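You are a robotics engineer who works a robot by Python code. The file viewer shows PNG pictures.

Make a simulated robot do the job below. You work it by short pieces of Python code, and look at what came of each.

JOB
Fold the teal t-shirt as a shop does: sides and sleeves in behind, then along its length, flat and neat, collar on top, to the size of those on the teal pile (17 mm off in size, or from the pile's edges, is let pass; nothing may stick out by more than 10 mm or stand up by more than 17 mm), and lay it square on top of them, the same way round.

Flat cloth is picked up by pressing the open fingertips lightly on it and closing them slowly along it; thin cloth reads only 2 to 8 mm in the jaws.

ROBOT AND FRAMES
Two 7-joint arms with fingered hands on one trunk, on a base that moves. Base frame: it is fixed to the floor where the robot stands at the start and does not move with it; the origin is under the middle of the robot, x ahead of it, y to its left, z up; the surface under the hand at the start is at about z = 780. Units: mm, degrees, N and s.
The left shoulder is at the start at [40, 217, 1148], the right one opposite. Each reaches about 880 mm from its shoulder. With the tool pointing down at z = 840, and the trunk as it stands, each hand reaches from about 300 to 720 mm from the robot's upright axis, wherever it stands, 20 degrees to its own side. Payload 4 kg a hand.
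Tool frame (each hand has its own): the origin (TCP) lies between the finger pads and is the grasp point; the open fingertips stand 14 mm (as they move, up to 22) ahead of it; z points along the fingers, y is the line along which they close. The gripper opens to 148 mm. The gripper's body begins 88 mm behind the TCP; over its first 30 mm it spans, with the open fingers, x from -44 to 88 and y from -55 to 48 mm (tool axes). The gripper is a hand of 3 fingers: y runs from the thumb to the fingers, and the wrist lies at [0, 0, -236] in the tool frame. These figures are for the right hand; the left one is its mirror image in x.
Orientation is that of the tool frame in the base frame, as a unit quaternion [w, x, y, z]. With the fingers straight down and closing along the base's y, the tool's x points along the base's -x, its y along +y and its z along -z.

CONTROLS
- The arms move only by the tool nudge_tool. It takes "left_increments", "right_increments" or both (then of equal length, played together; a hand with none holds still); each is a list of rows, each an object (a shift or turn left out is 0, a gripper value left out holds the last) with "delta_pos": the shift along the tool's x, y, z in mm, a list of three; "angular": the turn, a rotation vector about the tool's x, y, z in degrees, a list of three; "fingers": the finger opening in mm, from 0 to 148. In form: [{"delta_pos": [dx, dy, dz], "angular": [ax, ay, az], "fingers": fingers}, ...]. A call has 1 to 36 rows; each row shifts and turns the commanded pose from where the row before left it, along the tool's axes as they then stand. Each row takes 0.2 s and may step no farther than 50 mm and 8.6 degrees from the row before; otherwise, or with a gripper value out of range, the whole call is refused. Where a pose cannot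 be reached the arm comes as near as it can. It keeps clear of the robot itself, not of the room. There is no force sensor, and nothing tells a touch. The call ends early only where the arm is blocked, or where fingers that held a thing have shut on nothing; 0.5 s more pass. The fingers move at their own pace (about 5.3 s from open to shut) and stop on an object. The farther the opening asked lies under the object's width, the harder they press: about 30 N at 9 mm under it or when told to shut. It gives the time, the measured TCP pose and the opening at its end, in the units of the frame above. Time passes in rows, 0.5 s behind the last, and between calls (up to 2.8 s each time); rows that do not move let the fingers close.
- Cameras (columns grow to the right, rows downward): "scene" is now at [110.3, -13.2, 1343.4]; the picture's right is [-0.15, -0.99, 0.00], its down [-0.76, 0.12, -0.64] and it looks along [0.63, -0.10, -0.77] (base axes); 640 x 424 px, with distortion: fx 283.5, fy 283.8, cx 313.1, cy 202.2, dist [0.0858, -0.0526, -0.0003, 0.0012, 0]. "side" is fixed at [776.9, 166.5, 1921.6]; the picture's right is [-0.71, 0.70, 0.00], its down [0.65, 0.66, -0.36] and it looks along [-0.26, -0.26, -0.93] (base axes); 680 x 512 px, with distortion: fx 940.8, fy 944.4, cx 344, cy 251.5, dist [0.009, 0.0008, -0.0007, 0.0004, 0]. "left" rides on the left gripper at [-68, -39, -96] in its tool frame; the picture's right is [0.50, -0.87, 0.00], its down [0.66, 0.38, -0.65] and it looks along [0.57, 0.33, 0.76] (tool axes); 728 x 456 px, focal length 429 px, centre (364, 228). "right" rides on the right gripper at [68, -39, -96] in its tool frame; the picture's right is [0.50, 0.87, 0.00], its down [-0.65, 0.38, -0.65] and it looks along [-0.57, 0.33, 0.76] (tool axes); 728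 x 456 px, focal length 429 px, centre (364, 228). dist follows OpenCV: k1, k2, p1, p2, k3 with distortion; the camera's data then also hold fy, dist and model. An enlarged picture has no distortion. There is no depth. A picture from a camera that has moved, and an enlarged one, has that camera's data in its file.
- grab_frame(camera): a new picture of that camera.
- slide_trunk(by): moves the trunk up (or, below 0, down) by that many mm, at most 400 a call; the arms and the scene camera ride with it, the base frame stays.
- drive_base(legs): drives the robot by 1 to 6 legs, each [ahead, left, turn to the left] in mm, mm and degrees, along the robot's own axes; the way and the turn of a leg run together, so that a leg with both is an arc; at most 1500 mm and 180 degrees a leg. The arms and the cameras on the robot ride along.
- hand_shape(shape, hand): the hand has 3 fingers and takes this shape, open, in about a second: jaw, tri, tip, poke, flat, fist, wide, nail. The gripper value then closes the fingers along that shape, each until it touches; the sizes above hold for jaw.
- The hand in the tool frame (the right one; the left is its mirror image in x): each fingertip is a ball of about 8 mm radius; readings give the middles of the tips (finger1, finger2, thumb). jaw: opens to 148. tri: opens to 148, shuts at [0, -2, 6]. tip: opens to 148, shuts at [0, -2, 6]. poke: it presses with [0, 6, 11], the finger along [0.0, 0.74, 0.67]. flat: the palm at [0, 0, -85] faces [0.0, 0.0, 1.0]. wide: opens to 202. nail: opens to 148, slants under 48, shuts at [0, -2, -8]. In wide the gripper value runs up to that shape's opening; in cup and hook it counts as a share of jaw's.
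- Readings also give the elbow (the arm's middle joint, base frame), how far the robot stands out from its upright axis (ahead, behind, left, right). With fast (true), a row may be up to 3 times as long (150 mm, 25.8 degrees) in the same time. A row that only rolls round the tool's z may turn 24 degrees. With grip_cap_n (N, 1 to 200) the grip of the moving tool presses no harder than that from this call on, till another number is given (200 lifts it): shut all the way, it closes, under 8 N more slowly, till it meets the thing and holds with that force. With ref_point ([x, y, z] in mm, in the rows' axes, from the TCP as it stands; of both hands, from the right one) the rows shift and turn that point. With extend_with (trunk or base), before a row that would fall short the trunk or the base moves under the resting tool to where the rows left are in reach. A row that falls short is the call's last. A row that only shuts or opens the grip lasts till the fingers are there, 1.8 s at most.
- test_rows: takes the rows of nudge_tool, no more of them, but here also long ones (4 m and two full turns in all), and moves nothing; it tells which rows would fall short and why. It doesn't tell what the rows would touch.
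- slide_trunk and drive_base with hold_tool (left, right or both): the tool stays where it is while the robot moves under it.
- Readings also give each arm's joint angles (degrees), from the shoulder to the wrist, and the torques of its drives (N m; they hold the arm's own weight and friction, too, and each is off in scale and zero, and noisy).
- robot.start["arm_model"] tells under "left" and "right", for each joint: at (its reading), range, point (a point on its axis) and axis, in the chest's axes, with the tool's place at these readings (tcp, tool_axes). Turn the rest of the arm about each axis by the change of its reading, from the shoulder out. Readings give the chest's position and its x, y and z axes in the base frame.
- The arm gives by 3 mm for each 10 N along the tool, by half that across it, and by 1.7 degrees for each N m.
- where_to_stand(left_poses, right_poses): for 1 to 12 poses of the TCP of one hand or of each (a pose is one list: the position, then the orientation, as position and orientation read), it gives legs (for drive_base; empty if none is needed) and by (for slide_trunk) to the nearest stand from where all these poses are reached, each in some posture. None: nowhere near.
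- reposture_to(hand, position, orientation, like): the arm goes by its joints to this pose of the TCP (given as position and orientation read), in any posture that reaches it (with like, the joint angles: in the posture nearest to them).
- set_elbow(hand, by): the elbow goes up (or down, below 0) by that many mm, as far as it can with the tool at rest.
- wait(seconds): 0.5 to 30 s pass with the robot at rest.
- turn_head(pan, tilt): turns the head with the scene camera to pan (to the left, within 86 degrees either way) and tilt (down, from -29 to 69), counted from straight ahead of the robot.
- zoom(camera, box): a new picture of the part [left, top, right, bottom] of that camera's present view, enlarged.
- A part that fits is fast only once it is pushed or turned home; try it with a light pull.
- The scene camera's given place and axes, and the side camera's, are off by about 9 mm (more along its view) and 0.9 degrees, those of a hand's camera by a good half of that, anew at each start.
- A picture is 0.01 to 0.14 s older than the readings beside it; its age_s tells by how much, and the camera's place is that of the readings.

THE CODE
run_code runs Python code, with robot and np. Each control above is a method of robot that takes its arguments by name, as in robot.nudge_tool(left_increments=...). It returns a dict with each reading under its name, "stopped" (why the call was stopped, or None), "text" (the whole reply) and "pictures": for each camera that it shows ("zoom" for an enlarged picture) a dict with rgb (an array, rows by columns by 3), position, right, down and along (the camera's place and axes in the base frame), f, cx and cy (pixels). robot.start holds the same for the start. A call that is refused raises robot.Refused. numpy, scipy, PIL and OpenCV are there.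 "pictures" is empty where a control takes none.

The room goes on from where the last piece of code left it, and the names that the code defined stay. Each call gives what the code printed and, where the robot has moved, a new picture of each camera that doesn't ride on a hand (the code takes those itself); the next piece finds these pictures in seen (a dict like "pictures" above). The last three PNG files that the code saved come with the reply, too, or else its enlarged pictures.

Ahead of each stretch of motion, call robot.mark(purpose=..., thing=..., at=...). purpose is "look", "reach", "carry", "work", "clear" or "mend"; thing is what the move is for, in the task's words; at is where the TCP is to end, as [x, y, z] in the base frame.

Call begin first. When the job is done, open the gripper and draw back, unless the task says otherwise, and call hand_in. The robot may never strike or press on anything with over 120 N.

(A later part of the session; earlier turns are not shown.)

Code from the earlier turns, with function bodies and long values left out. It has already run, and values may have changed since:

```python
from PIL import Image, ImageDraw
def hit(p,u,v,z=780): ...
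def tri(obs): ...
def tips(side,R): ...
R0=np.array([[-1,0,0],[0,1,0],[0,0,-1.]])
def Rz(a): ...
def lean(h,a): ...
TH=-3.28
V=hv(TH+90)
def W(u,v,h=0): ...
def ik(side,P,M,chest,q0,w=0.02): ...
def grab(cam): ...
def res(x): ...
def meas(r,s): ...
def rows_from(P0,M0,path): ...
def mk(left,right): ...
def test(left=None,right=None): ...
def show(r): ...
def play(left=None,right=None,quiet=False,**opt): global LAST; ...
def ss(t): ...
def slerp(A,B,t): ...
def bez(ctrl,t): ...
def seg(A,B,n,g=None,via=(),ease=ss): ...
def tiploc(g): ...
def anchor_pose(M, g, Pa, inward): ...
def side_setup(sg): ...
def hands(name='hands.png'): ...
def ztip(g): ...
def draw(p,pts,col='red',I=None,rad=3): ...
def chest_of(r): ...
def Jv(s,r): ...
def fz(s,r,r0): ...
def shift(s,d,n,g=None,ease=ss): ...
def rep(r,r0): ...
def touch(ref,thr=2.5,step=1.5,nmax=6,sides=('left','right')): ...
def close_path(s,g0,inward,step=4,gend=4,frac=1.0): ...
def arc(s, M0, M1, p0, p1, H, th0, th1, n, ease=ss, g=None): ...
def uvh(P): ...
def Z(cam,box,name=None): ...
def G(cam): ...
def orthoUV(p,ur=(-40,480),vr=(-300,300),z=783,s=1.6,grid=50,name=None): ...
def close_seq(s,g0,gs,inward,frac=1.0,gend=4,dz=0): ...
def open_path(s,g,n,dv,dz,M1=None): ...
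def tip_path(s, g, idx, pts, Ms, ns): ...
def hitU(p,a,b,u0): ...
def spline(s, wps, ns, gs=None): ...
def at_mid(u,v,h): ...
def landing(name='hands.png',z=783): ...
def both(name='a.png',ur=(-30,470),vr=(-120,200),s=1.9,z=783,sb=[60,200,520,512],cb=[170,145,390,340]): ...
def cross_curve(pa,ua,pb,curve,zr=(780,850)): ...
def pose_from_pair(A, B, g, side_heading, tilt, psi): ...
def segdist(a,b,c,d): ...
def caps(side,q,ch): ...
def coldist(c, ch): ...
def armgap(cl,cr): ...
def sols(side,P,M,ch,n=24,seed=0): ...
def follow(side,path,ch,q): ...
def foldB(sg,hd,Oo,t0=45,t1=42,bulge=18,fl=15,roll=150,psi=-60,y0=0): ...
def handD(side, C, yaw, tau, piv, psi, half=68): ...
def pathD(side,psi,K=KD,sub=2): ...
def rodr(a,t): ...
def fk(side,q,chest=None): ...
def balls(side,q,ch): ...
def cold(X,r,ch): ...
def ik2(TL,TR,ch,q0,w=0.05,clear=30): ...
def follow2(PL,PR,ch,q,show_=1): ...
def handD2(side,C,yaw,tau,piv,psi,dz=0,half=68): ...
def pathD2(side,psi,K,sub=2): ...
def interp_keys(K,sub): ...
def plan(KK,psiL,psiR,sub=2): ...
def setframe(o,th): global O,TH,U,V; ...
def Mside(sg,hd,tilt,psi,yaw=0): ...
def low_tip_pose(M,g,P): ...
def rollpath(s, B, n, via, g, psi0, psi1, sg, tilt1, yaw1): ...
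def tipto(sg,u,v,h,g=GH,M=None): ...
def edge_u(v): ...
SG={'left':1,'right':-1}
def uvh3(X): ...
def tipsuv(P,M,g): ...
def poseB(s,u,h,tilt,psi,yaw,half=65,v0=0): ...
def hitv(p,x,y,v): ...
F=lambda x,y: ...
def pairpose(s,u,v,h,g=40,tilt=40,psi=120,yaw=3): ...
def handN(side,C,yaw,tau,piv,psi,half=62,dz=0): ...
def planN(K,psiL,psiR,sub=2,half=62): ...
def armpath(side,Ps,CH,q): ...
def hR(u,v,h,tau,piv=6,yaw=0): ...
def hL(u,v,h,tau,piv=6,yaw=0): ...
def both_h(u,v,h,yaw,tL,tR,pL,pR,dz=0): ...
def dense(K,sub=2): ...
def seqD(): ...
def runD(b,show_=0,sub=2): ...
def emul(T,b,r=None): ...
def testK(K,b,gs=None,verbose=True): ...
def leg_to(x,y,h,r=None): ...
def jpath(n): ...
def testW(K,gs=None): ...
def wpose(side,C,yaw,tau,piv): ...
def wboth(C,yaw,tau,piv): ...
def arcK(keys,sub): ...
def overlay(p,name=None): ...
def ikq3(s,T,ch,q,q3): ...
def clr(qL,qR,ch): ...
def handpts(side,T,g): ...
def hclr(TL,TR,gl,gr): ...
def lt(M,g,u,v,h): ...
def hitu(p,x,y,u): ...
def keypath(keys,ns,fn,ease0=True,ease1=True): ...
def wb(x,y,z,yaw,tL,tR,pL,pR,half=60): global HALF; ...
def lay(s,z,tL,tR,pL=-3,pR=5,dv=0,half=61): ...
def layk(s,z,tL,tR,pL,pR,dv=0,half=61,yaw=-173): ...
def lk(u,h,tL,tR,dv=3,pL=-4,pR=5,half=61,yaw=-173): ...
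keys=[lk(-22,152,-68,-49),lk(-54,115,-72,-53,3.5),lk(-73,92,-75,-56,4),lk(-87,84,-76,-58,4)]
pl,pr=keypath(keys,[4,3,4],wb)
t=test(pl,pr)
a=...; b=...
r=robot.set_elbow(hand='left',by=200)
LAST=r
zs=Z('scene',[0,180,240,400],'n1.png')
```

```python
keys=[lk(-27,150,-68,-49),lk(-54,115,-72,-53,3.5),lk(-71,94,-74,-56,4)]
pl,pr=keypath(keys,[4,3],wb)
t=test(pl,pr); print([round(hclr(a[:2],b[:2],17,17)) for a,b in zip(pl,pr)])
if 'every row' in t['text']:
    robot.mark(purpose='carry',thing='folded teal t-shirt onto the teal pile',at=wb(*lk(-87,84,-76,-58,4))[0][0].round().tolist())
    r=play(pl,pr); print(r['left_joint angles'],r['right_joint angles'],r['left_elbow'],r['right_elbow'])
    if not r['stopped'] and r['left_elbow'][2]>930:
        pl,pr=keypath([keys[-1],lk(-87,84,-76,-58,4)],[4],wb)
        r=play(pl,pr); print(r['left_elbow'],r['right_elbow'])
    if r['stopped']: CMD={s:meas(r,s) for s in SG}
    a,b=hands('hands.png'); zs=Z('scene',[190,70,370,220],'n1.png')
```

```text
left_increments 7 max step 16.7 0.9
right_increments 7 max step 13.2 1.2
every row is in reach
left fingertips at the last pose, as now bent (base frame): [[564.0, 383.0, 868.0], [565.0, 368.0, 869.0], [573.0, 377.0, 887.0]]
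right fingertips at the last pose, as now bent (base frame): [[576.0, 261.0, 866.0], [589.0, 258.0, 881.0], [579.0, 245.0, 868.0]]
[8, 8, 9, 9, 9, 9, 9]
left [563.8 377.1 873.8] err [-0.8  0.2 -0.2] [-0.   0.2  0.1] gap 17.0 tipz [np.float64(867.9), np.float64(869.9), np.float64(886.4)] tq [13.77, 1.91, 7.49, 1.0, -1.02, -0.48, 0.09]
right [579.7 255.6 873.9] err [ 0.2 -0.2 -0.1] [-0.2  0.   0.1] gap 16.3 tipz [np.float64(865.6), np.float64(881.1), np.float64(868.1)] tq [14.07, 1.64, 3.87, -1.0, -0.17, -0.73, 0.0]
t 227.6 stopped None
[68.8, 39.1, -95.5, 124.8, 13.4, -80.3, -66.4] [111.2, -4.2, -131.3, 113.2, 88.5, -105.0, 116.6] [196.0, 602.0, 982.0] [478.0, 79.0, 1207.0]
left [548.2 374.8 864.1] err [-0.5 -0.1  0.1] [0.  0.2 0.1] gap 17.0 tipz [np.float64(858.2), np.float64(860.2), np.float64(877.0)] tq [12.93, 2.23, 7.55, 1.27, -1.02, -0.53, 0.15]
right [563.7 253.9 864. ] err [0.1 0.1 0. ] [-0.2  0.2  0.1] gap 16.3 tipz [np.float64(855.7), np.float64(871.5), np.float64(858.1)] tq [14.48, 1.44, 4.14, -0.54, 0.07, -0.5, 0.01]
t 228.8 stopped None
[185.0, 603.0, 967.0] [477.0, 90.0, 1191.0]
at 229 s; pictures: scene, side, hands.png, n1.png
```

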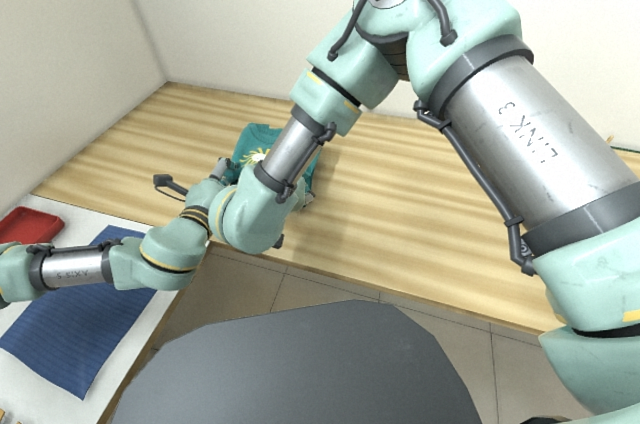

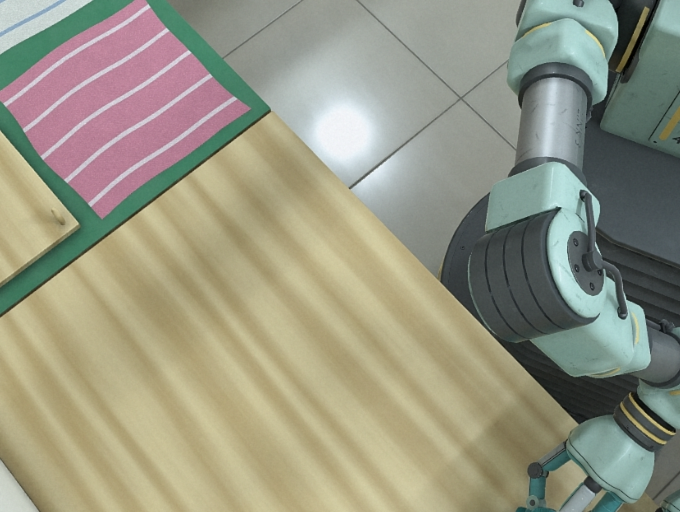

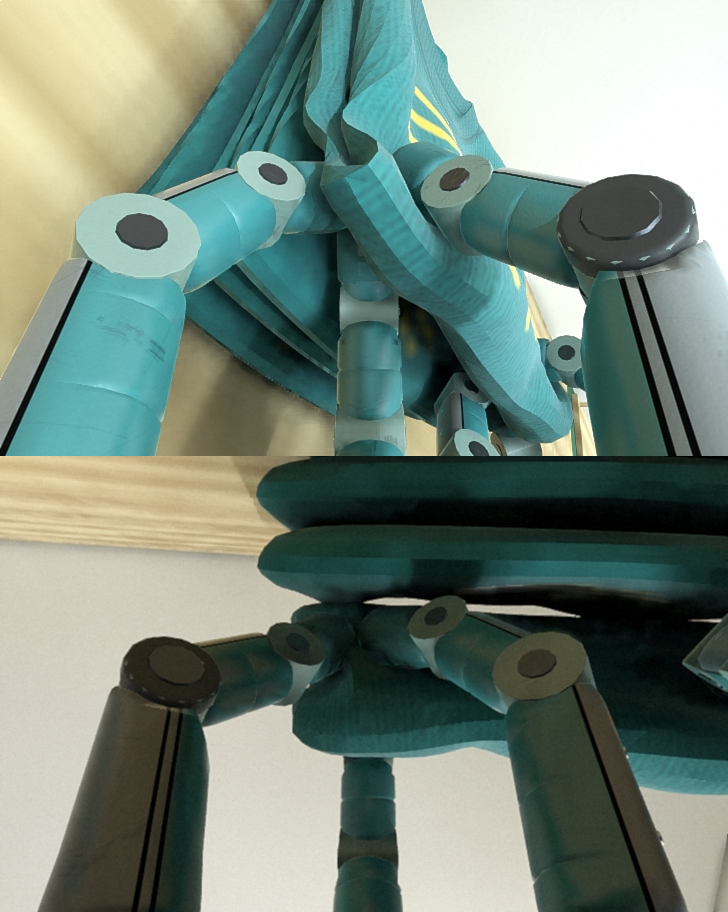

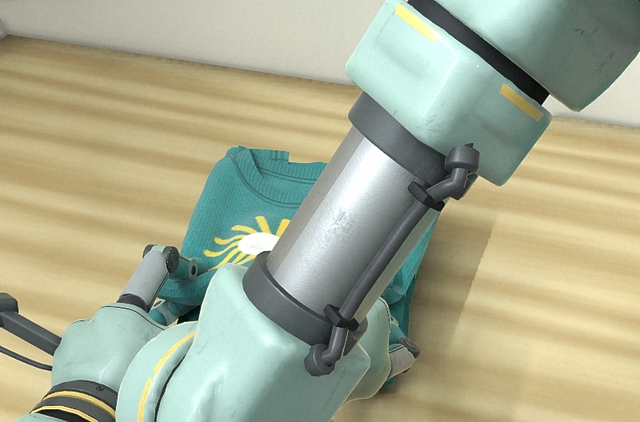

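```python
a=G('left'); b=G('right')
X,e=tri([(a,555,438),(b,302,287)]); print('nose right corner',uvh3(X),np.round(e,1))
print('nose left corner',[hitv(a,*px,v) for px in[(325,195),(375,150)] for v in(86,92)])
print('pile right corner',[hitu(b,260,112,u) for u in(-95,-102)],'pile top',[hitu(b,400,143,u) for u in(-100,-85,-60)])
print('far end',[[uvh3(hit(zs,*px,780+h)) for h in(75,85,95)] for px in[(238,147),(222,160),(290,152)]])
print([(uvh3(t)) for s in SG for t in tips(s,LAST)], uvh3(a['position']),uvh3(b['position']))
z1=Z('left',[250,0,560,200],'z1.png'); z3=Z('scene',[225,105,335,190],'z3.png')
```

```text
nose right corner [-106.6  -70.8  103.6] [1.4 1.4]
nose left corner [array([-100.9,   86. ,   89.8]), array([-108.4,   92. ,   96.1]), array([-90.3,  86. , 101. ]), array([-99.,  92., 106.])]
pile right corner [array([-95. , -85.4,  57.6]), array([-102. ,  -83.3,   58.4])] pile top [array([-100. ,  -47.3,   64.4]), array([-85. , -47.1,  63.6]), array([-60. , -46.7,  62.4])]
far end [[array([102.6,  84.2,  75. ]), array([88.6, 78.8, 85. ]), array([74.5, 73.3, 95. ])], [array([82.3, 93.4, 75. ]), array([68.8, 87.7, 85. ]), array([55.2, 82.1, 95. ])], [array([99.5, 36.2, 75. ]), array([85.6, 31.9, 85. ]), array([71.6, 27.6, 95. ])]]
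[array([-87.1,  71.9,  78.2]), array([-87.3,  56.7,  80.2]), array([-78.2,  64.9,  97. ]), array([-89.1, -51.2,  75.7]), array([-76.5, -55.4,  91.5]), array([-88.2, -68.2,  78.1])] [-164.7  137.1  144. ] [-212.3  -49.1   70. ]
at 230 s; pictures: z1.png, z3.png
```

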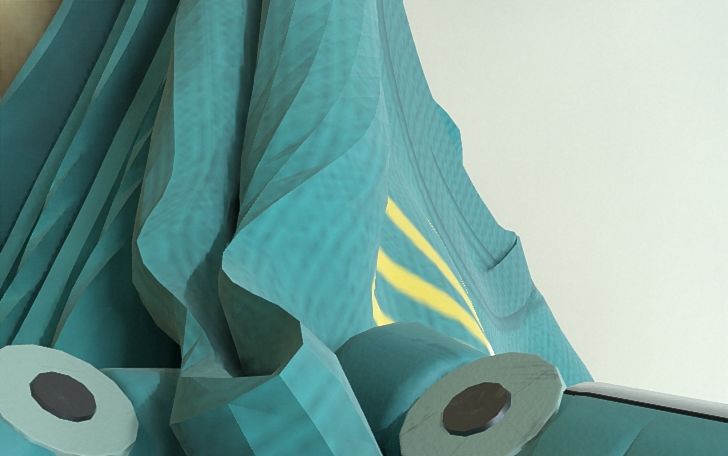

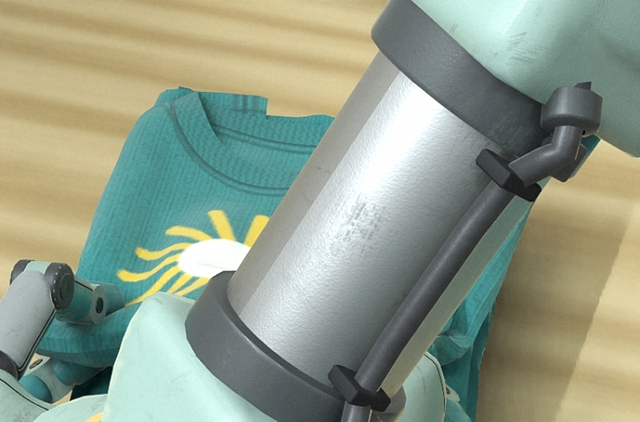

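```python
def hp(side,u,v,h,tau,piv,dpsi=0):
    sg=-1 if side=='left' else 1; yaw=-173
    return (W(u,v,h),lean(yaw,tau)@lean(yaw+sg*90,piv)@Rz(yaw+(-90 if side=='left' else 150)+dpsi)@R0)
pl=spline('left',[hp('left',-87,61.5,84,-76,-4)],[2])+[(*hp('left',-87,61.5+d,84+.6*d,-76,-4-d),g) for d,g in((1,22),(2,27),(3,32),(4,36))]
pr=spline('right',[hp('right',-87,-60.5,84,-58,5)],[2])+[(*hp('right',-87,-60.5-d,84+.6*d,-58,5-1.5*d),g) for d,g in((1,22),(2,27),(3,32),(4,36))]
sv=dict(CMD); CMD={'left':pl[-1][:2],'right':pr[-1][:2]}
pl+=spline('left',[hp('left',-108,68,86,-72,-13),hp('left',-132,78,90,-62,-20),hp('left',-140,165,135,-45,-35)],[3,3,5],36)
pr+=spline('right',[hp('right',-108,-67,86,-56,-8),hp('right',-132,-77,90,-50,-18),hp('right',-140,-165,135,-42,-35)],[3,3,5],36)
CMD=sv
print([round(hclr(a[:2],b[:2],a[2] or 17,b[2] or 17)) for a,b in zip(pl,pr)])
t=test(pl,pr)
qs=follow2([p[:2] for p in pl],[p[:2] for p in pr],chest_of(LAST),np.r_[LAST['left_joint angles'],LAST['right_joint angles']],2)
print([fk('left',q[:7],chest_of(LAST))[2][3].round(0) for q in qs[::4]])
```

```text
[9, 9, 10, 11, 13, 14, 18, 23, 28, 36, 47, 62, 90, 136, 189, 232, 252]
left_increments 17 max step 27.8 4.5
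right_increments 17 max step 27.7 3.9
right hand would fall short: row 15, 16, 17 (row 15: joint 4 at its end (1 is at the shoulder); short by 25.0 mm and 3.0 degrees; the last pose is in reach with the trunk moved by 100.0 mm; with extend_with the robot looks for a place from which the rows are in reach)
left fingertips at the last pose, as now bent (base frame): [[483.0, 472.0, 907.0], [479.0, 459.0, 914.0], [497.0, 466.0, 922.0]]
right fingertips at the last pose, as now bent (base frame): [[516.0, 145.0, 911.0], [533.0, 145.0, 921.0], [526.0, 133.0, 905.0]]
0 [ 65.  40. -95. 125.   7. -80. -66.] [ 107.   -4. -130.  115.   89. -114.  123.] e 2.8 col 58 arm 21 (4, 4)
2 [ 64.  40. -94. 125.   7. -78. -67.] [ 104.   -1. -127.  116.   88. -119.  123.] e 1.2 col 56 arm 24 (7, 7)
4 [ 63.  42. -93. 125.   5. -74. -69.] [ 101.    4. -123.  119.   85. -123.  122.] e 0.0 col 52 arm 30 (7, 7)
6 [ 64.  44. -92. 125.   6. -68. -72.] [  97.    8. -119.  122.   81. -126.  119.] e 0.0 col 46 arm 38 (7, 7)
8 [ 64.  47. -92. 128.   8. -63. -75.] [  94.   12. -115.  128.   77. -128.  118.] e 0.0 col 30 arm 49 (7, 7)
10 [ 69.  52. -93. 130.  18. -55. -81.] [  90.   19. -110.  134.   71. -124.  110.] e 0.9 col 23 arm 68 (7, 7)
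12 [ 78.  57. -97. 128.  32. -41. -93.] [  87.   28. -105.  139.   62. -113.   98.] e 0.4 col 27 arm 113 (7, 7)
14 [  97.   62. -113.  120.   67.  -21. -127.] [  92.   44. -103.  141.   58.  -86.   77.] e 21.8 col 76 arm 209 (7, 7)
16 [  90.   64.  -98.  109.  119.  -36. -169.] [  97.   57. -106.  141.   55.  -62.   60.] e 22.4 col 96 arm 279 (7, 7)
[array([182., 604., 963.]), array([171., 609., 961.]), array([145., 627., 976.]), array([ 107.,  656., 1041.]), array([  68.,  669., 1089.])]
at 230 s; pictures: scene, side
```

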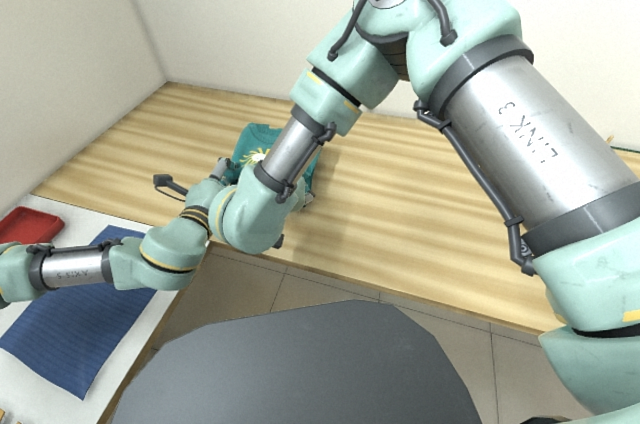

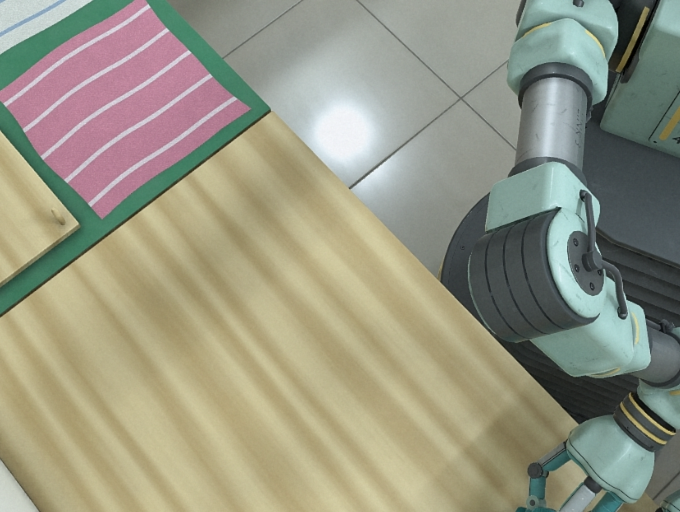

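```python
pl=pl[:6]; pr=pr[:6]
sv=dict(CMD); CMD={'left':pl[-1][:2],'right':pr[-1][:2]}
pl+=spline('left',[hp('left',-108,68,86,-72,-13),hp('left',-132,79,89,-63,-19),hp('left',-135,135,105,-58,-21),hp('left',-100,185,120,-55,-22)],[3,3,3,3],36)
pr+=spline('right',[hp('right',-108,-67,86,-56,-8),hp('right',-132,-78,89,-50,-18),hp('right',-128,-132,105,-36,-26),hp('right',-65,-180,120,-28,-35)],[3,3,3,3],36)
CMD=sv
t=test(pl,pr)
qs=follow2([p[:2] for p in pl],[p[:2] for p in pr],chest_of(LAST),np.r_[LAST['left_joint angles'],LAST['right_joint angles']],3)
if 'every row' in t['text']:
    robot.mark(purpose='clear',thing='folded teal t-shirt on the pile',at=pl[-1][0].round().tolist())
    r=play(pl,pr); print(r['left_joint angles'],r['right_joint angles'],r['left_elbow'],r['right_elbow'])
    if r['stopped']: CMD={s:meas(r,s) for s in SG}
    a,b=hands('hands.png'); zs=Z('scene',[205,100,345,220],'n1.png')
```

```text
left_increments 18 max step 26.6 3.6
right_increments 18 max step 35.8 5.4
every row is in reach
left fingertips at the last pose, as now bent (base frame): [[521.0, 498.0, 893.0], [518.0, 484.0, 897.0], [533.0, 492.0, 909.0]]
right fingertips at the last pose, as now bent (base frame): [[591.0, 139.0, 898.0], [611.0, 139.0, 903.0], [600.0, 127.0, 890.0]]
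0 [ 65.  40. -95. 125.   7. -80. -66.] [ 107.   -4. -130.  115.   89. -114.  123.] e 2.8 col 58 arm 21 (4, 4)
3 [ 64.  41. -93. 125.   6. -76. -68.] [ 102.    1. -125.  118.   87. -121.  123.] e 0.4 col 54 arm 27 (7, 7)
6 [ 64.  44. -92. 125.   6. -68. -72.] [  97.    8. -119.  122.   81. -126.  119.] e 0.0 col 46 arm 38 (7, 7)
9 [ 66.  49. -92. 129.  13. -60. -78.] [  92.   15. -112.  131.   74. -126.  114.] e 0.5 col 26 arm 57 (7, 7)
12 [ 73.  56. -94. 130.  27. -48. -88.] [  87.   29. -103.  138.   65. -110.   96.] e 0.0 col 37 arm 113 (7, 7)
15 [  85.   63. -101.  121.   47.  -31. -110.] [ 85.  51. -92. 136.  68. -78.  63.] e 0.1 col 104 arm 246 (7, 7)
left [520.8 492.6 900.3] err [-0.4  0.2  0.3] [0.  0.2 0.1] gap 37.4 tipz [np.float64(882.2), np.float64(892.1), np.float64(918.1)] tq [13.57, -3.83, 7.67, -1.57, -0.15, 0.15, 0.13]
right [600.5 133.4 900.2] err [ 0.1 -1.   0.2] [-0.3  0.2  0. ] gap 35.9 tipz [np.float64(901.4), np.float64(908.1), np.float64(878.5)] tq [12.04, -3.55, 6.52, -0.94, -0.01, 0.3, -0.07]
t 233.9 stopped None
[108.5, 57.8, -128.6, 113.8, 42.5, -14.4, -105.1] [112.8, 54.1, -124.5, 125.2, 69.4, -39.0, 44.5] [96.0, 658.0, 1144.0] [488.0, -273.0, 1169.0]
at 234 s; pictures: scene, side, hands.png, n1.png
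```

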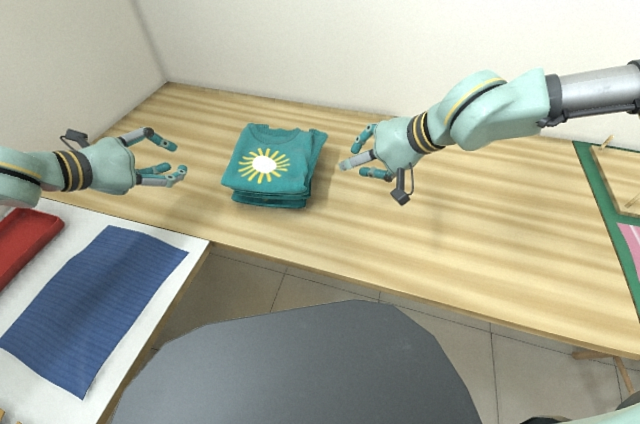

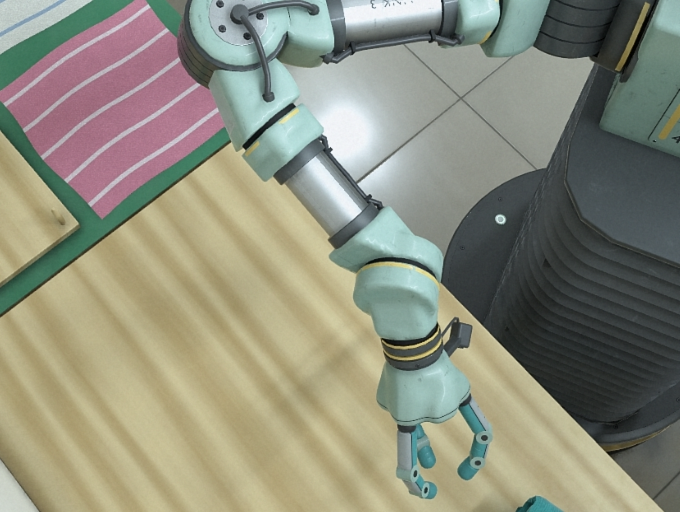

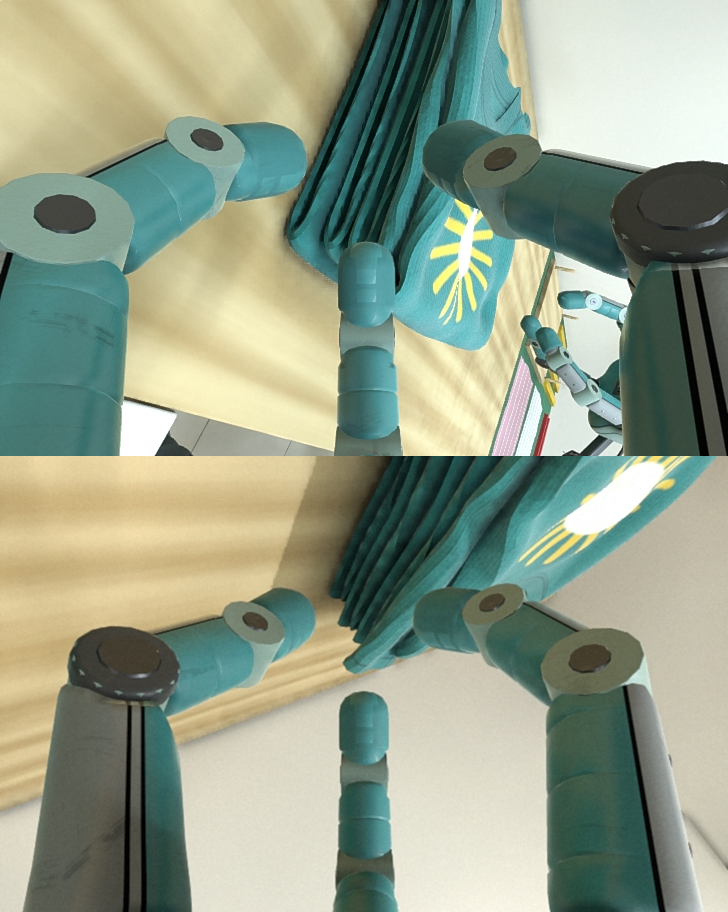

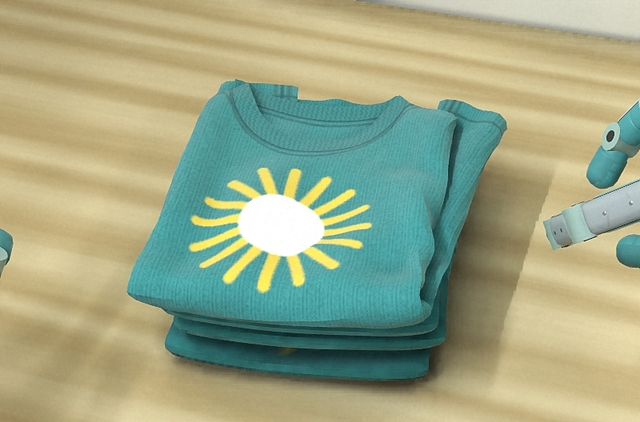

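```python
zs=Z('scene',[212,110,338,210],'n1.png'); zl=Z('left',[270,0,570,370],'z1.png'); zr=Z('right',[310,0,728,240],'z2.png')
A=orthoUV(zs,ur=(-150,150),vr=(-130,130),s=2.0,grid=20,z=845); B=orthoUV(zs,ur=(-150,150),vr=(-130,130),s=2.0,grid=20,z=862)
Image.fromarray(np.hstack([np.array(A),np.array(B)])).save('a.png')
print([uvh3(p['position']) for p in(zs,zl,zr)])
```

```text
[array([-493. , -147.9,  499.9]), array([-129.5,  281.5,  188.4]), array([-173. , -237.7,  155.4])]
at 234 s; pictures: z1.png, z2.png, a.png
```

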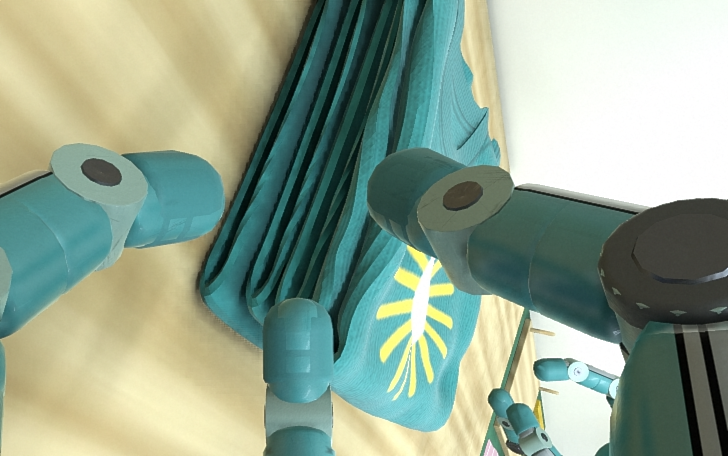

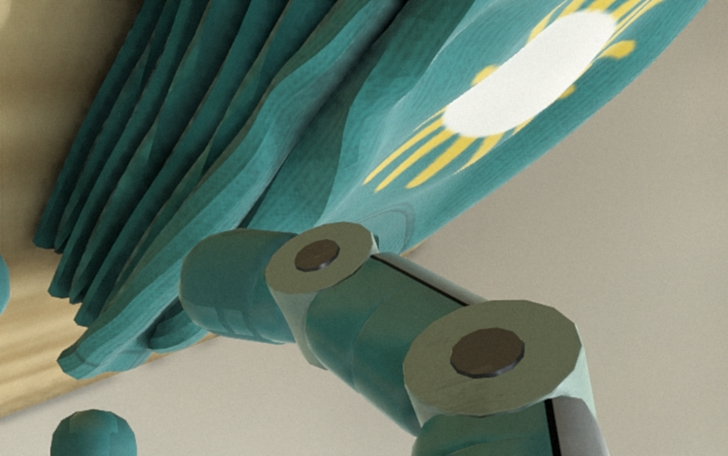

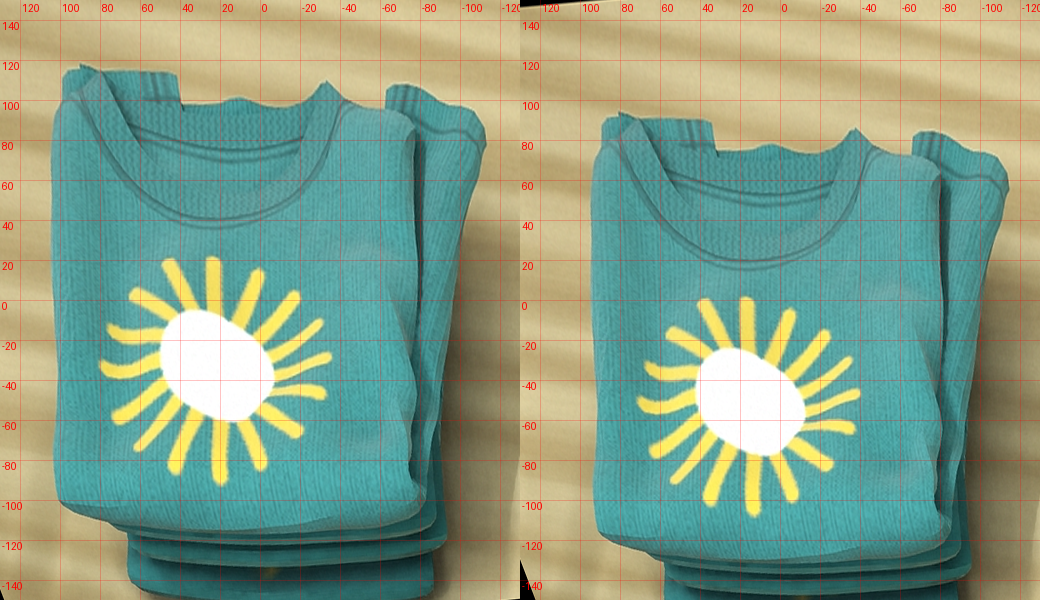

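```python
Image.fromarray(zs['rgb']).save('n1.png'); sd=Z('side',[480,460,600,512],'sd.png')
```

```text
at 234 s; pictures: n1.png, sd.png
```

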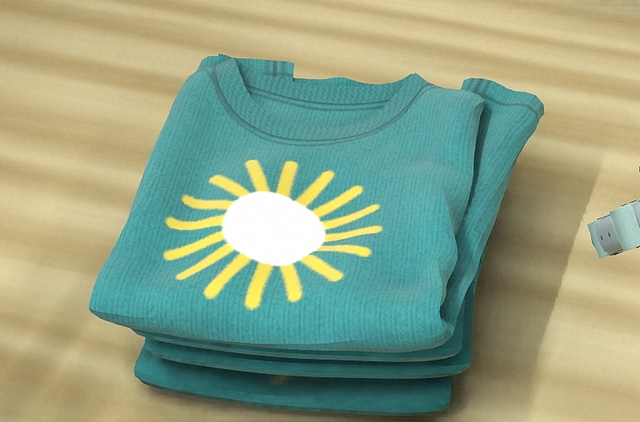

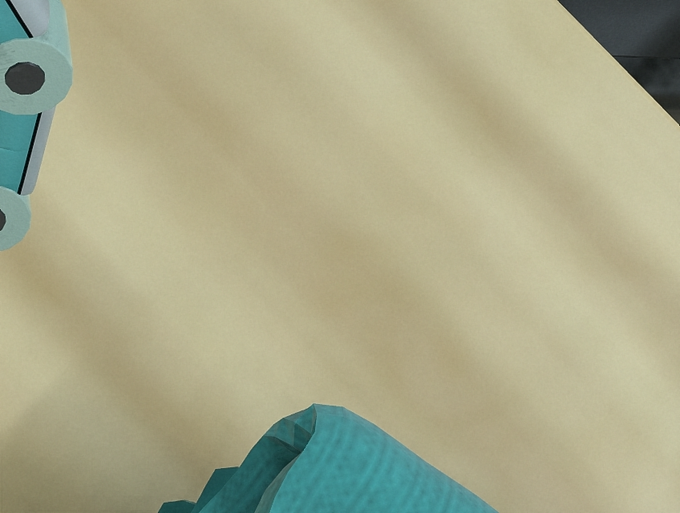

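```python
for nm,obs in dict(sun=[(zs,274,228),(zl,421,292),(zr,533,74)],hemR=[(zs,542,108),(zr,60,362)],hemRin=[(zs,466,80),(zr,152,346)],tipR=[(zs,416,74),(zl,487,108)],noseR=[(zs,448,335),(zl,440,424),(sd,322,408)],noseL=[(zs,92,310),(zl,333,388)],
                   rayR1=[(zs,380,207),(zr,366,181)],rayR2=[(zs,381,229),(zl,432,380)],shR=[(zs,484,100),(zl,498,150)],rayL=[(zs,167,257),(zl,378,315)],rayfar=[(zs,252,162),(zl,420,240)]).items():
    X,e=tri(obs); print(nm,uvh3(X),np.round(e,1))
print('silhouette right cam',[[hitv(zr,*px,v) for v in(0,40,70)] for px in[(700,10),(600,108),(500,190),(420,245)]])
print('silhouette left cam',[[hitv(zl,*px,v) for v in(-30,-60)] for px in[(475,330),(458,400),(465,60),(480,300)]])
```

```text
sun [-51.4  13.7  85.2] [2.3 2.5 0.3]
hemR [  84.2 -111.7   63.9] [0.2 0.2]
hemRin [ 95.1 -65.   70.9] [1.3 1.3]
tipR [103.3 -34.7  71.8] [2.7 2.7]
noseR [-113.5  -82.6   87.8] [5.5 6.1 1.9]
noseL [-120.1   85.    89.4] [2.4 2.4]
rayR1 [-24.  -37.   82.1] [4.4 4.4]
rayR2 [-79.2 -44.5  97.5] [11. 11.]
shR [ 92.9 -76.1  70.6] [8.2 8.2]
rayL [-80.1  60.8  87.4] [1.8 1.8]
rayfar [-22.6  32.   90.5] [7.3 7.3]
silhouette right cam [[array([-94.9,   0. , 107.5]), array([-81.8,  40. ,  99.5]), array([-71.9,  70. ,  93.4])], [array([-64.9,  -0. , 109.4]), array([-46.7,  40. , 101.6]), array([-33. ,  70. ,  95.8])], [array([-28.5,   0. , 107.9]), array([-4.1, 40. , 99.9]), array([14.1, 70. , 93.9])], [array([  7. ,   0. , 103.5]), array([37.3, 40. , 94.8]), array([60. , 70. , 88.2])]]
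silhouette left cam [[array([-53.1, -30. , 109.3]), array([-45.8, -60. , 101.7])], [array([-95.4, -30. , 111.1]), array([-92.1, -60. , 103.7])], [array([143.1, -30. ,  48.8]), array([169.4, -60. ,  35.4])], [array([-34.4, -30. , 107.2]), array([-25.2, -60. ,  99.4])]]
at 234 s; pictures: none, as the robot has not moved
```

```python
def pairp(s,u,v,h,g,tilt,psi,yaw):
    M=Mside(SG[s],TH,tilt,psi,yaw); T=tiploc(g)@M.T; k=np.argsort(T[:,2])[:2]
    return (W(u,v,h)-T[k].mean(0),M)
def single(s,u,v,h,g,tilt,psi,yaw): return low_tip_pose(Mside(SG[s],TH,tilt,psi,yaw),g,W(u,v,h))
q0=np.r_[LAST['left_joint angles'],LAST['right_joint angles']]; ch=chest_of(LAST)
for yl,yr in((20,10),(30,20)):
    AL=pairp('left',45,140,80,64,50,120,yl); AR=single('right',62,-138,86,100,48,-60,yr)
    pl=seg(CMD['left'],AL,14,64); pr=seg(CMD['right'],AR,14,100)
    t=test(pl+[(*pairp('left',45,100,76,64,50,120,yl),64)],pr+[(*single('right',62,-55,70,100,48,-60,yr),100)])
    qs=follow2([p[:2] for p in pl],[p[:2] for p in pr],ch,q0,4); print(qs[-1].round(0),fk('left',qs[-1][:7],ch)[2][3].round(0),fk('right',qs[-1][7:],ch)[2][3].round(0))
    print(min(min(t_[2] for t_ in tipsuv(*p[:2],100)) for p in pr),[tipsuv(*p[:2],100) for p in pr[6::7]],tipsuv(*AL,64))
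```

```text
left_increments 15 max step 40.2 9.1
right_increments 15 max step 84.5 12.4
left hand would fall short: row 13, 14, 15 (row 13: the arm is stretched; short by 7.0 mm and 3.0 degrees; another posture of the arm reaches the last pose; with extend_with the robot looks for a place from which the rows are in reach)
left fingertips at the last pose, as now bent (base frame): [[657.0, 411.0, 861.0], [689.0, 398.0, 891.0], [697.0, 431.0, 861.0]]
right fingertips at the last pose, as now bent (base frame): [[736.0, 320.0, 902.0], [712.0, 296.0, 874.0], [691.0, 323.0, 902.0]]
0 [ 109.   56. -129.  112.   45.  -13. -107.] [ 110.   54. -122.  124.   71.  -40.   44.] e 0.0 col 158 arm 308 (7, 7)
4 [ 101.   49. -116.   97.  112.  -27. -144.] [ 103.   50. -110.  110.   96.  -44.   52.] e 0.1 col 203 arm 275 (7, 7)
8 [  90.   33. -100.   61.  150.  -62. -135.] [  95.   43. -101.   87.  125.  -50.   71.] e 0.0 col 156 arm 232 (7, 7)
12 [  84.   11.  -81.   11.  161.  -97. -122.] [ 90.  38. -95.  72. 137. -54.  89.] e 8.4 col 95 arm 204 (7, 7)
[  84.   11.  -81.   11.  161.  -97. -121.   90.   37.  -94.   72.  137.  -54.   90.] [ 333.  478. 1058.] [ 536. -163. 1091.]
77.1 [[array([ 13.1, -95.6, 159.8]), array([  45.7, -174. ,  106.1]), array([ -50.7, -146.1,  100.9])], [array([121.6, -89.4, 150.7]), array([  62., -138.,   86.]), array([ 22.6, -71.9, 150.7])]] [array([ 58.2, 103.8, 126. ]), array([ 12.4, 128.2,  80. ]), array([ 77.6, 151.8,  80. ])]
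left_increments 15 max step 40.2 9.4
right_increments 15 max step 84.5 13.1
every row is in reach
left fingertips at the last pose, as now bent (base frame): [[660.0, 408.0, 861.0], [693.0, 402.0, 891.0], [695.0, 435.0, 861.0]]
right fingertips at the last pose, as now bent (base frame): [[743.0, 315.0, 902.0], [716.0, 295.0, 873.0], [700.0, 326.0, 902.0]]
0 [ 108.   56. -129.  112.   45.  -13. -107.] [ 110.   54. -121.  124.   71.  -40.   44.] e 0.0 col 158 arm 308 (7, 7)
4 [ 104.   49. -121.   99.  105.  -21. -136.] [ 102.   51. -110.  111.   91.  -43.   58.] e 0.3 col 203 arm 275 (7, 7)
8 [  91.   36. -102.   69.  142.  -50. -128.] [  95.   44. -101.   92.  112.  -44.   85.] e 0.0 col 165 arm 232 (7, 7)
12 [  85.   22.  -93.   37.  160.  -74. -115.] [ 91.  40. -97.  80. 121. -45. 106.] e 0.0 col 121 arm 204 (7, 7)
[  85.   21.  -92.   34.  160.  -76. -114.   91.   39.  -96.   79.  121.  -46.  108.] [ 299.  532. 1060.] [ 533. -175. 1094.]
77.0 [[array([ 19.4, -98.7, 161.6]), array([  46. , -177.8,  105.6]), array([ -47.5, -141.5,  100. ])], [array([ 129.1, -100.5,  150.7]), array([  62., -138.,   86.]), array([ 34.7, -66.1, 150.7])]] [array([ 64.3, 106.6, 126. ]), array([ 15. , 122.7,  80. ]), array([ 75. , 157.3,  80. ])]
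at 234 s; pictures: scene, side
```

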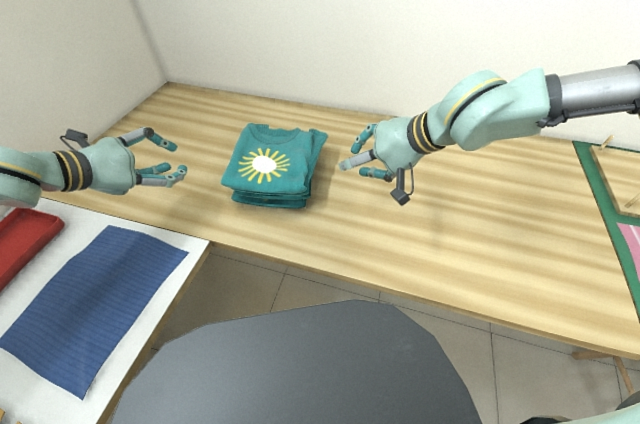

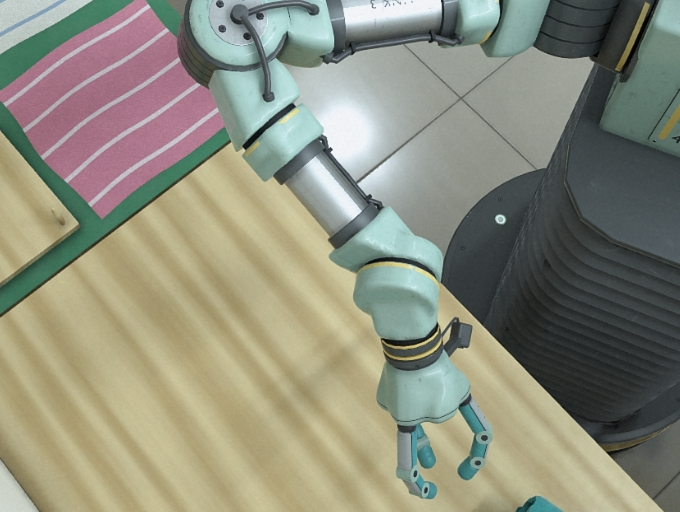

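```python
AR=single('right',62,-138,84,100,48,-60,8)
pr=seg(CMD['right'],AR,16,100,via=[(CMD['right'][0]+AR[0])/2+np.array([0,0,12])-12*V],ease=lambda t:.6*t+.4*ss(t))
mn=[]
for p in pr:
    X,R=handpts('right',p[:2],100); Y=np.array([uvh3(x) for x in X]); d=np.maximum(np.abs(Y-[-5,-8,48])-[118,105,48],0); mn.append(round((np.linalg.norm(d,axis=1)-R).min()))
print(mn)
t=test(None,pr)
if 'every row' in t['text'] and min(mn)>3:
    robot.mark(purpose='reach',thing='hem corner of the teal t-shirt that sticks out',at=AR[0].round().tolist())
    r=play(None,pr); REF=r; print(r['right_joint angles'],r['right_elbow'])
    b=G('right'); Image.fromarray(b['rgb']).save('r.png'); zr2=Z('right',[180,130,560,370],'z2.png')
```

```text
[31, 34, 38, 43, 48, 53, 42, 31, 23, 18, 20, 25, 31, 26, 20, 15]
right_increments 16 max step 11.5 8.7
every row is in reach
right fingertips at the last pose, as now bent (base frame): [[744.0, 239.0, 916.0], [721.0, 214.0, 888.0], [699.0, 240.0, 916.0]]
Traceback (most recent call last):
  File "code149", line 10, in <module>
    r=play(None,pr); REF=r; print(r['right_joint angles'],r['right_elbow'])
  File "code13", line 28, in play
    r=robot.nudge_tool(**mk(left,right),**opt); LAST=r
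Refused: row 8 steps farther than a row can; nothing moved
at 234 s; pictures: scene, side
```

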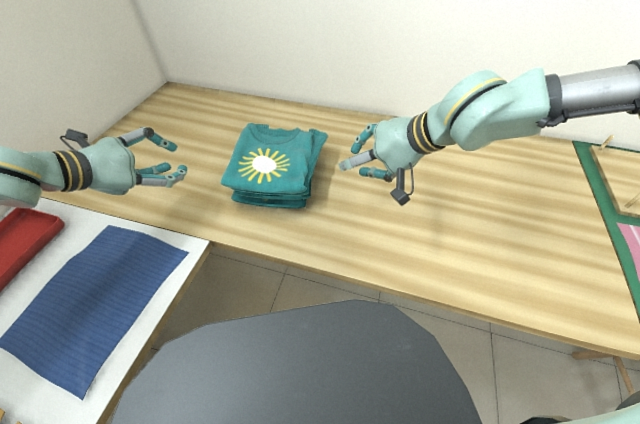

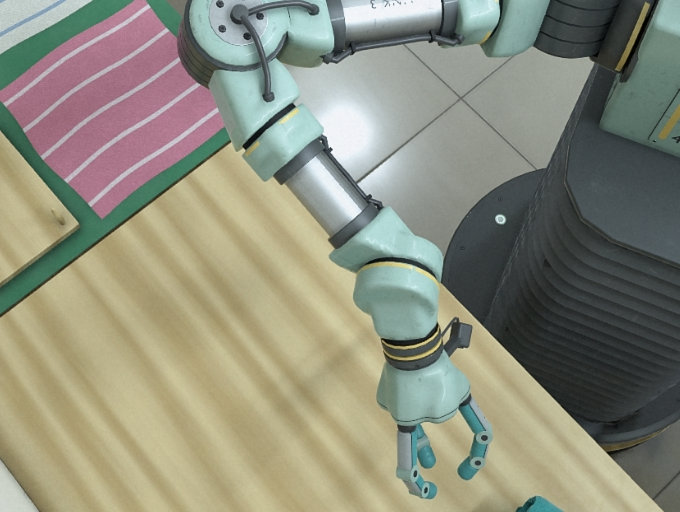

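```python
pr=seg(CMD['right'],AR,17,100,via=[(CMD['right'][0]+AR[0])/2+np.array([0,0,12])-12*V],ease=lambda t:.6*t+.4*ss(t))
r=play(None,pr); REF=r; print(r['right_joint angles'],r['right_elbow'])
b=G('right'); Image.fromarray(b['rgb']).save('r.png'); zr2=Z('right',[180,130,560,370],'z2.png')
```

```text
left [520.8 492.3 900. ] err [-0.4 -0.1  0. ] [0.  0.2 0.1] gap 37.4 tipz [np.float64(881.9), np.float64(891.8), np.float64(917.8)] tq [12.7, -2.67, 8.27, -1.81, -0.32, 0.28, 0.06]
right [722.6 226.2 910. ] err [ 0.6 -0.2 -0.7] [-0.1 -0.   0.1] gap 99.5 tipz [np.float64(927.7), np.float64(863.1), np.float64(927.7)] tq [17.22, -0.01, 7.62, -0.41, 0.44, 0.49, -0.01]
t 237.9 stopped None
[91.9, 37.3, -98.9, 71.6, 142.4, -53.1, 84.7] [537.0, -163.0, 1103.0]
at 238 s; pictures: scene, side, r.png, z2.png
```

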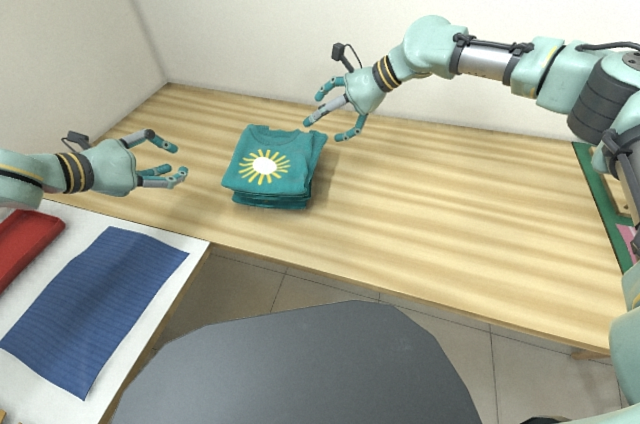

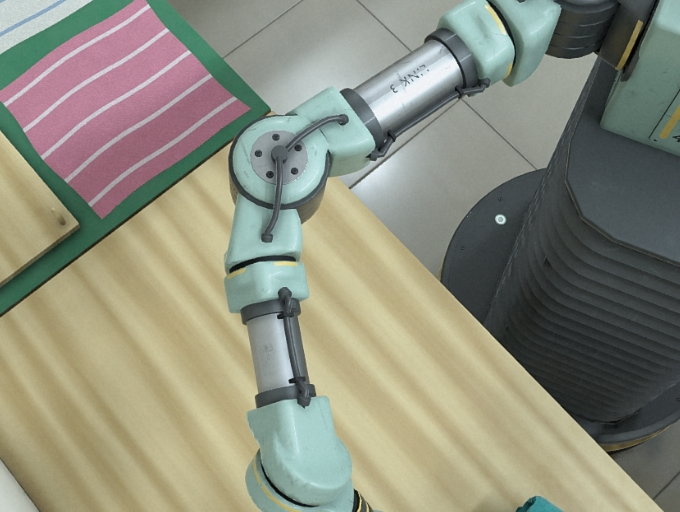

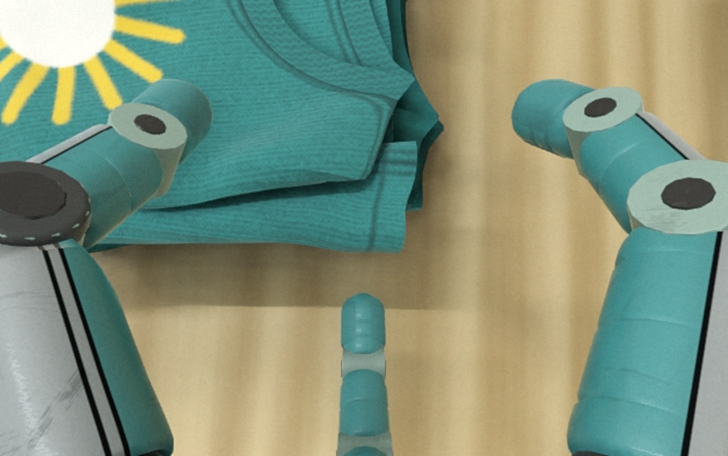

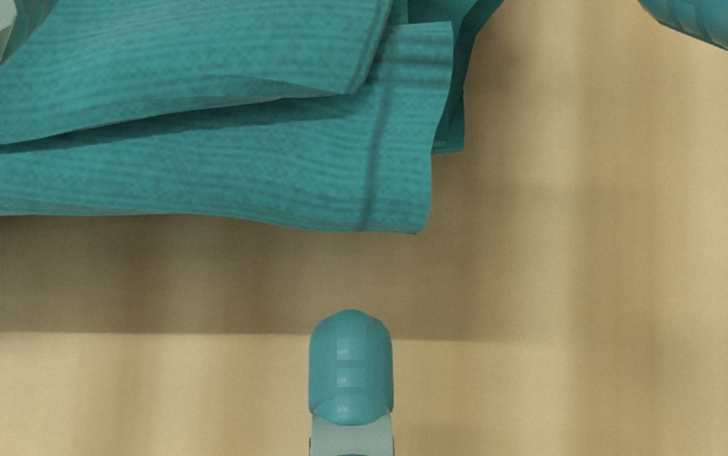

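```python
zs=Z('scene',[212,110,338,210]); print(uvh3(b['position']))
for nm,obs in dict(hemR=[(zs,542,108),(b,403,248)],hemRin=[(zs,466,80),(b,416,142)],tipR=[(zs,416,74),(b,415,80)],shR=[(zs,483,100),(b,367,178)],ray1=[(zs,380,207),(b,120,106)],ray2=[(zs,360,189),(b,160,78)],ray3=[(zs,332,172),(b,183,38)],ray4=[(zs,381,229),(b,60,122)],ray5=[(zs,370,252),(b,6,121)]).items():
    X,e=tri(obs); print(nm,uvh3(X),np.round(e,1))
print('top edge',[cross_curve(b,px,zs,[(484,100),(479,130),(474,170),(466,205),(456,232),(455,265)],(840,885)) for px in[(320,183),(240,197),(160,207)]])
print('hem edge',[cross_curve(b,px,zs,[(543,112),(530,135),(510,175),(497,215),(478,260),(466,295)],(825,870)) for px in[(340,249),(260,243),(180,243),(110,245)]])
A=orthoUV(b,ur=(-70,140),vr=(-150,30),s=3.0,grid=20,z=850); A.save('a.png')
```

```text
[  65.  -124.1  255.4]
hemR [  84.9 -111.9   66.7] [0.4 0.4]
hemRin [ 96.9 -66.5  74.1] [1.1 1.1]
tipR [101.4 -36.6  72.5] [1.9 1.9]
shR [ 73.2 -79.9  78.3] [1.7 1.7]
ray1 [-26.1 -36.3  81.5] [0.9 0.9]
ray2 [ -9.8 -23.3  78.1] [1.7 1.7]
ray3 [ 1.8 -6.  78.3] [1.9 1.9]
ray4 [-48.2 -41.6  86.5] [1.5 1.5]
ray5 [-67.9 -39.5  89.1] [1.5 1.5]
top edge [(array([ 52., -77.,  61.]), np.float64(0.3)), (array([ 15., -78.,  60.]), np.float64(2.4)), (array([-15., -82.,  76.]), np.float64(4.8))]
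hem edge [(array([  58., -110.,   74.]), np.float64(0.2)), (array([  25., -103.,   76.]), np.float64(0.4)), (array([ -7., -98.,  80.]), np.float64(0.2)), (array([-33., -96.,  83.]), np.float64(0.2))]
at 238 s; pictures: a.png
```

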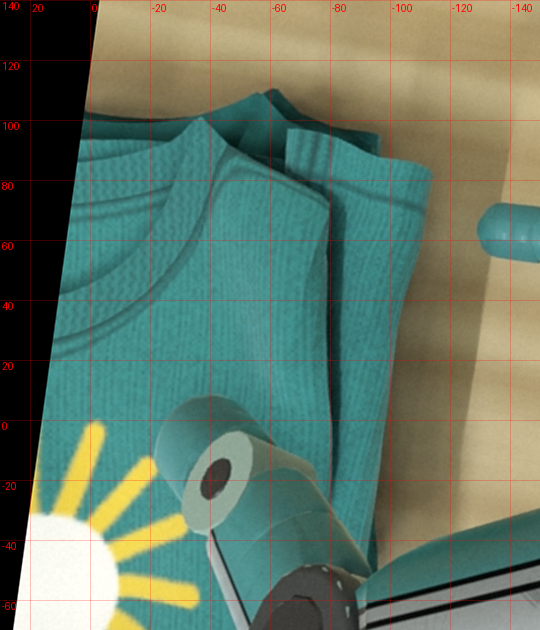

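```python
MT=Mside(-1,TH,48,-60,8)
def tp(u,v,h,M=None,g=100): return low_tip_pose(MT if M is None else M,g,W(u,v,h))
pr=spline('right',[tp(58,-112,90),tp(56,-105,76),tp(55,-90,74)],[3,3,4],100)
robot.mark(purpose='work',thing='hem corner of the teal t-shirt: tuck it in',at=pr[-1][0].round().tolist())
r=play(None,pr)
def look(z=850):
    global b,zs
    b=G('right'); zs=Z('scene',[262,112,352,182]); A=orthoUV(b,ur=(-70,140),vr=(-150,30),s=2.0,grid=20,z=z)
    Image.fromarray(np.hstack([np.pad(np.array(A),((0,4),(0,0),(0,0)))[:424],zs['rgb'][:424]])).save('a.png')
look()
```

```text
left [520.9 492.3 900.2] err [-0.3 -0.1  0.2] [0.  0.2 0.1] gap 37.4 tipz [np.float64(882.1), np.float64(892.0), np.float64(918.0)] tq [12.67, -3.43, 7.99, -1.55, -0.23, 0.32, 0.04]
right [709.8 271.6 900.8] err [ 0.6 -1.6  0.1] [-0.3 -0.   0.2] gap 99.9 tipz [np.float64(918.4), np.float64(853.7), np.float64(918.4)] tq [17.67, -1.8, 6.81, -0.3, 0.56, 0.49, 0.06]
t 240.3 stopped None
Traceback (most recent call last):
  File "code152", line 10, in <module>
    look()
    ~~~~^^
  File "code152", line 9, in look
    Image.fromarray(np.hstack([np.pad(np.array(A),((0,4),(0,0),(0,0)))[:424],zs['rgb'][:424]])).save('a.png')
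                    ~~~~~~~~~^^^^^^^^^^^^^^^^^^^^^^^^^^^^^^^^^^^^^^^^^^^^^^^^^^^^^^^^^^^^^^^^^
ValueError: all the input array dimensions except for the concatenation axis must match exactly, but along dimension 0, the array at index 0 has size 424 and the array at index 1 has size 422
at 240 s; pictures: scene, side, 534_zoom.png
```

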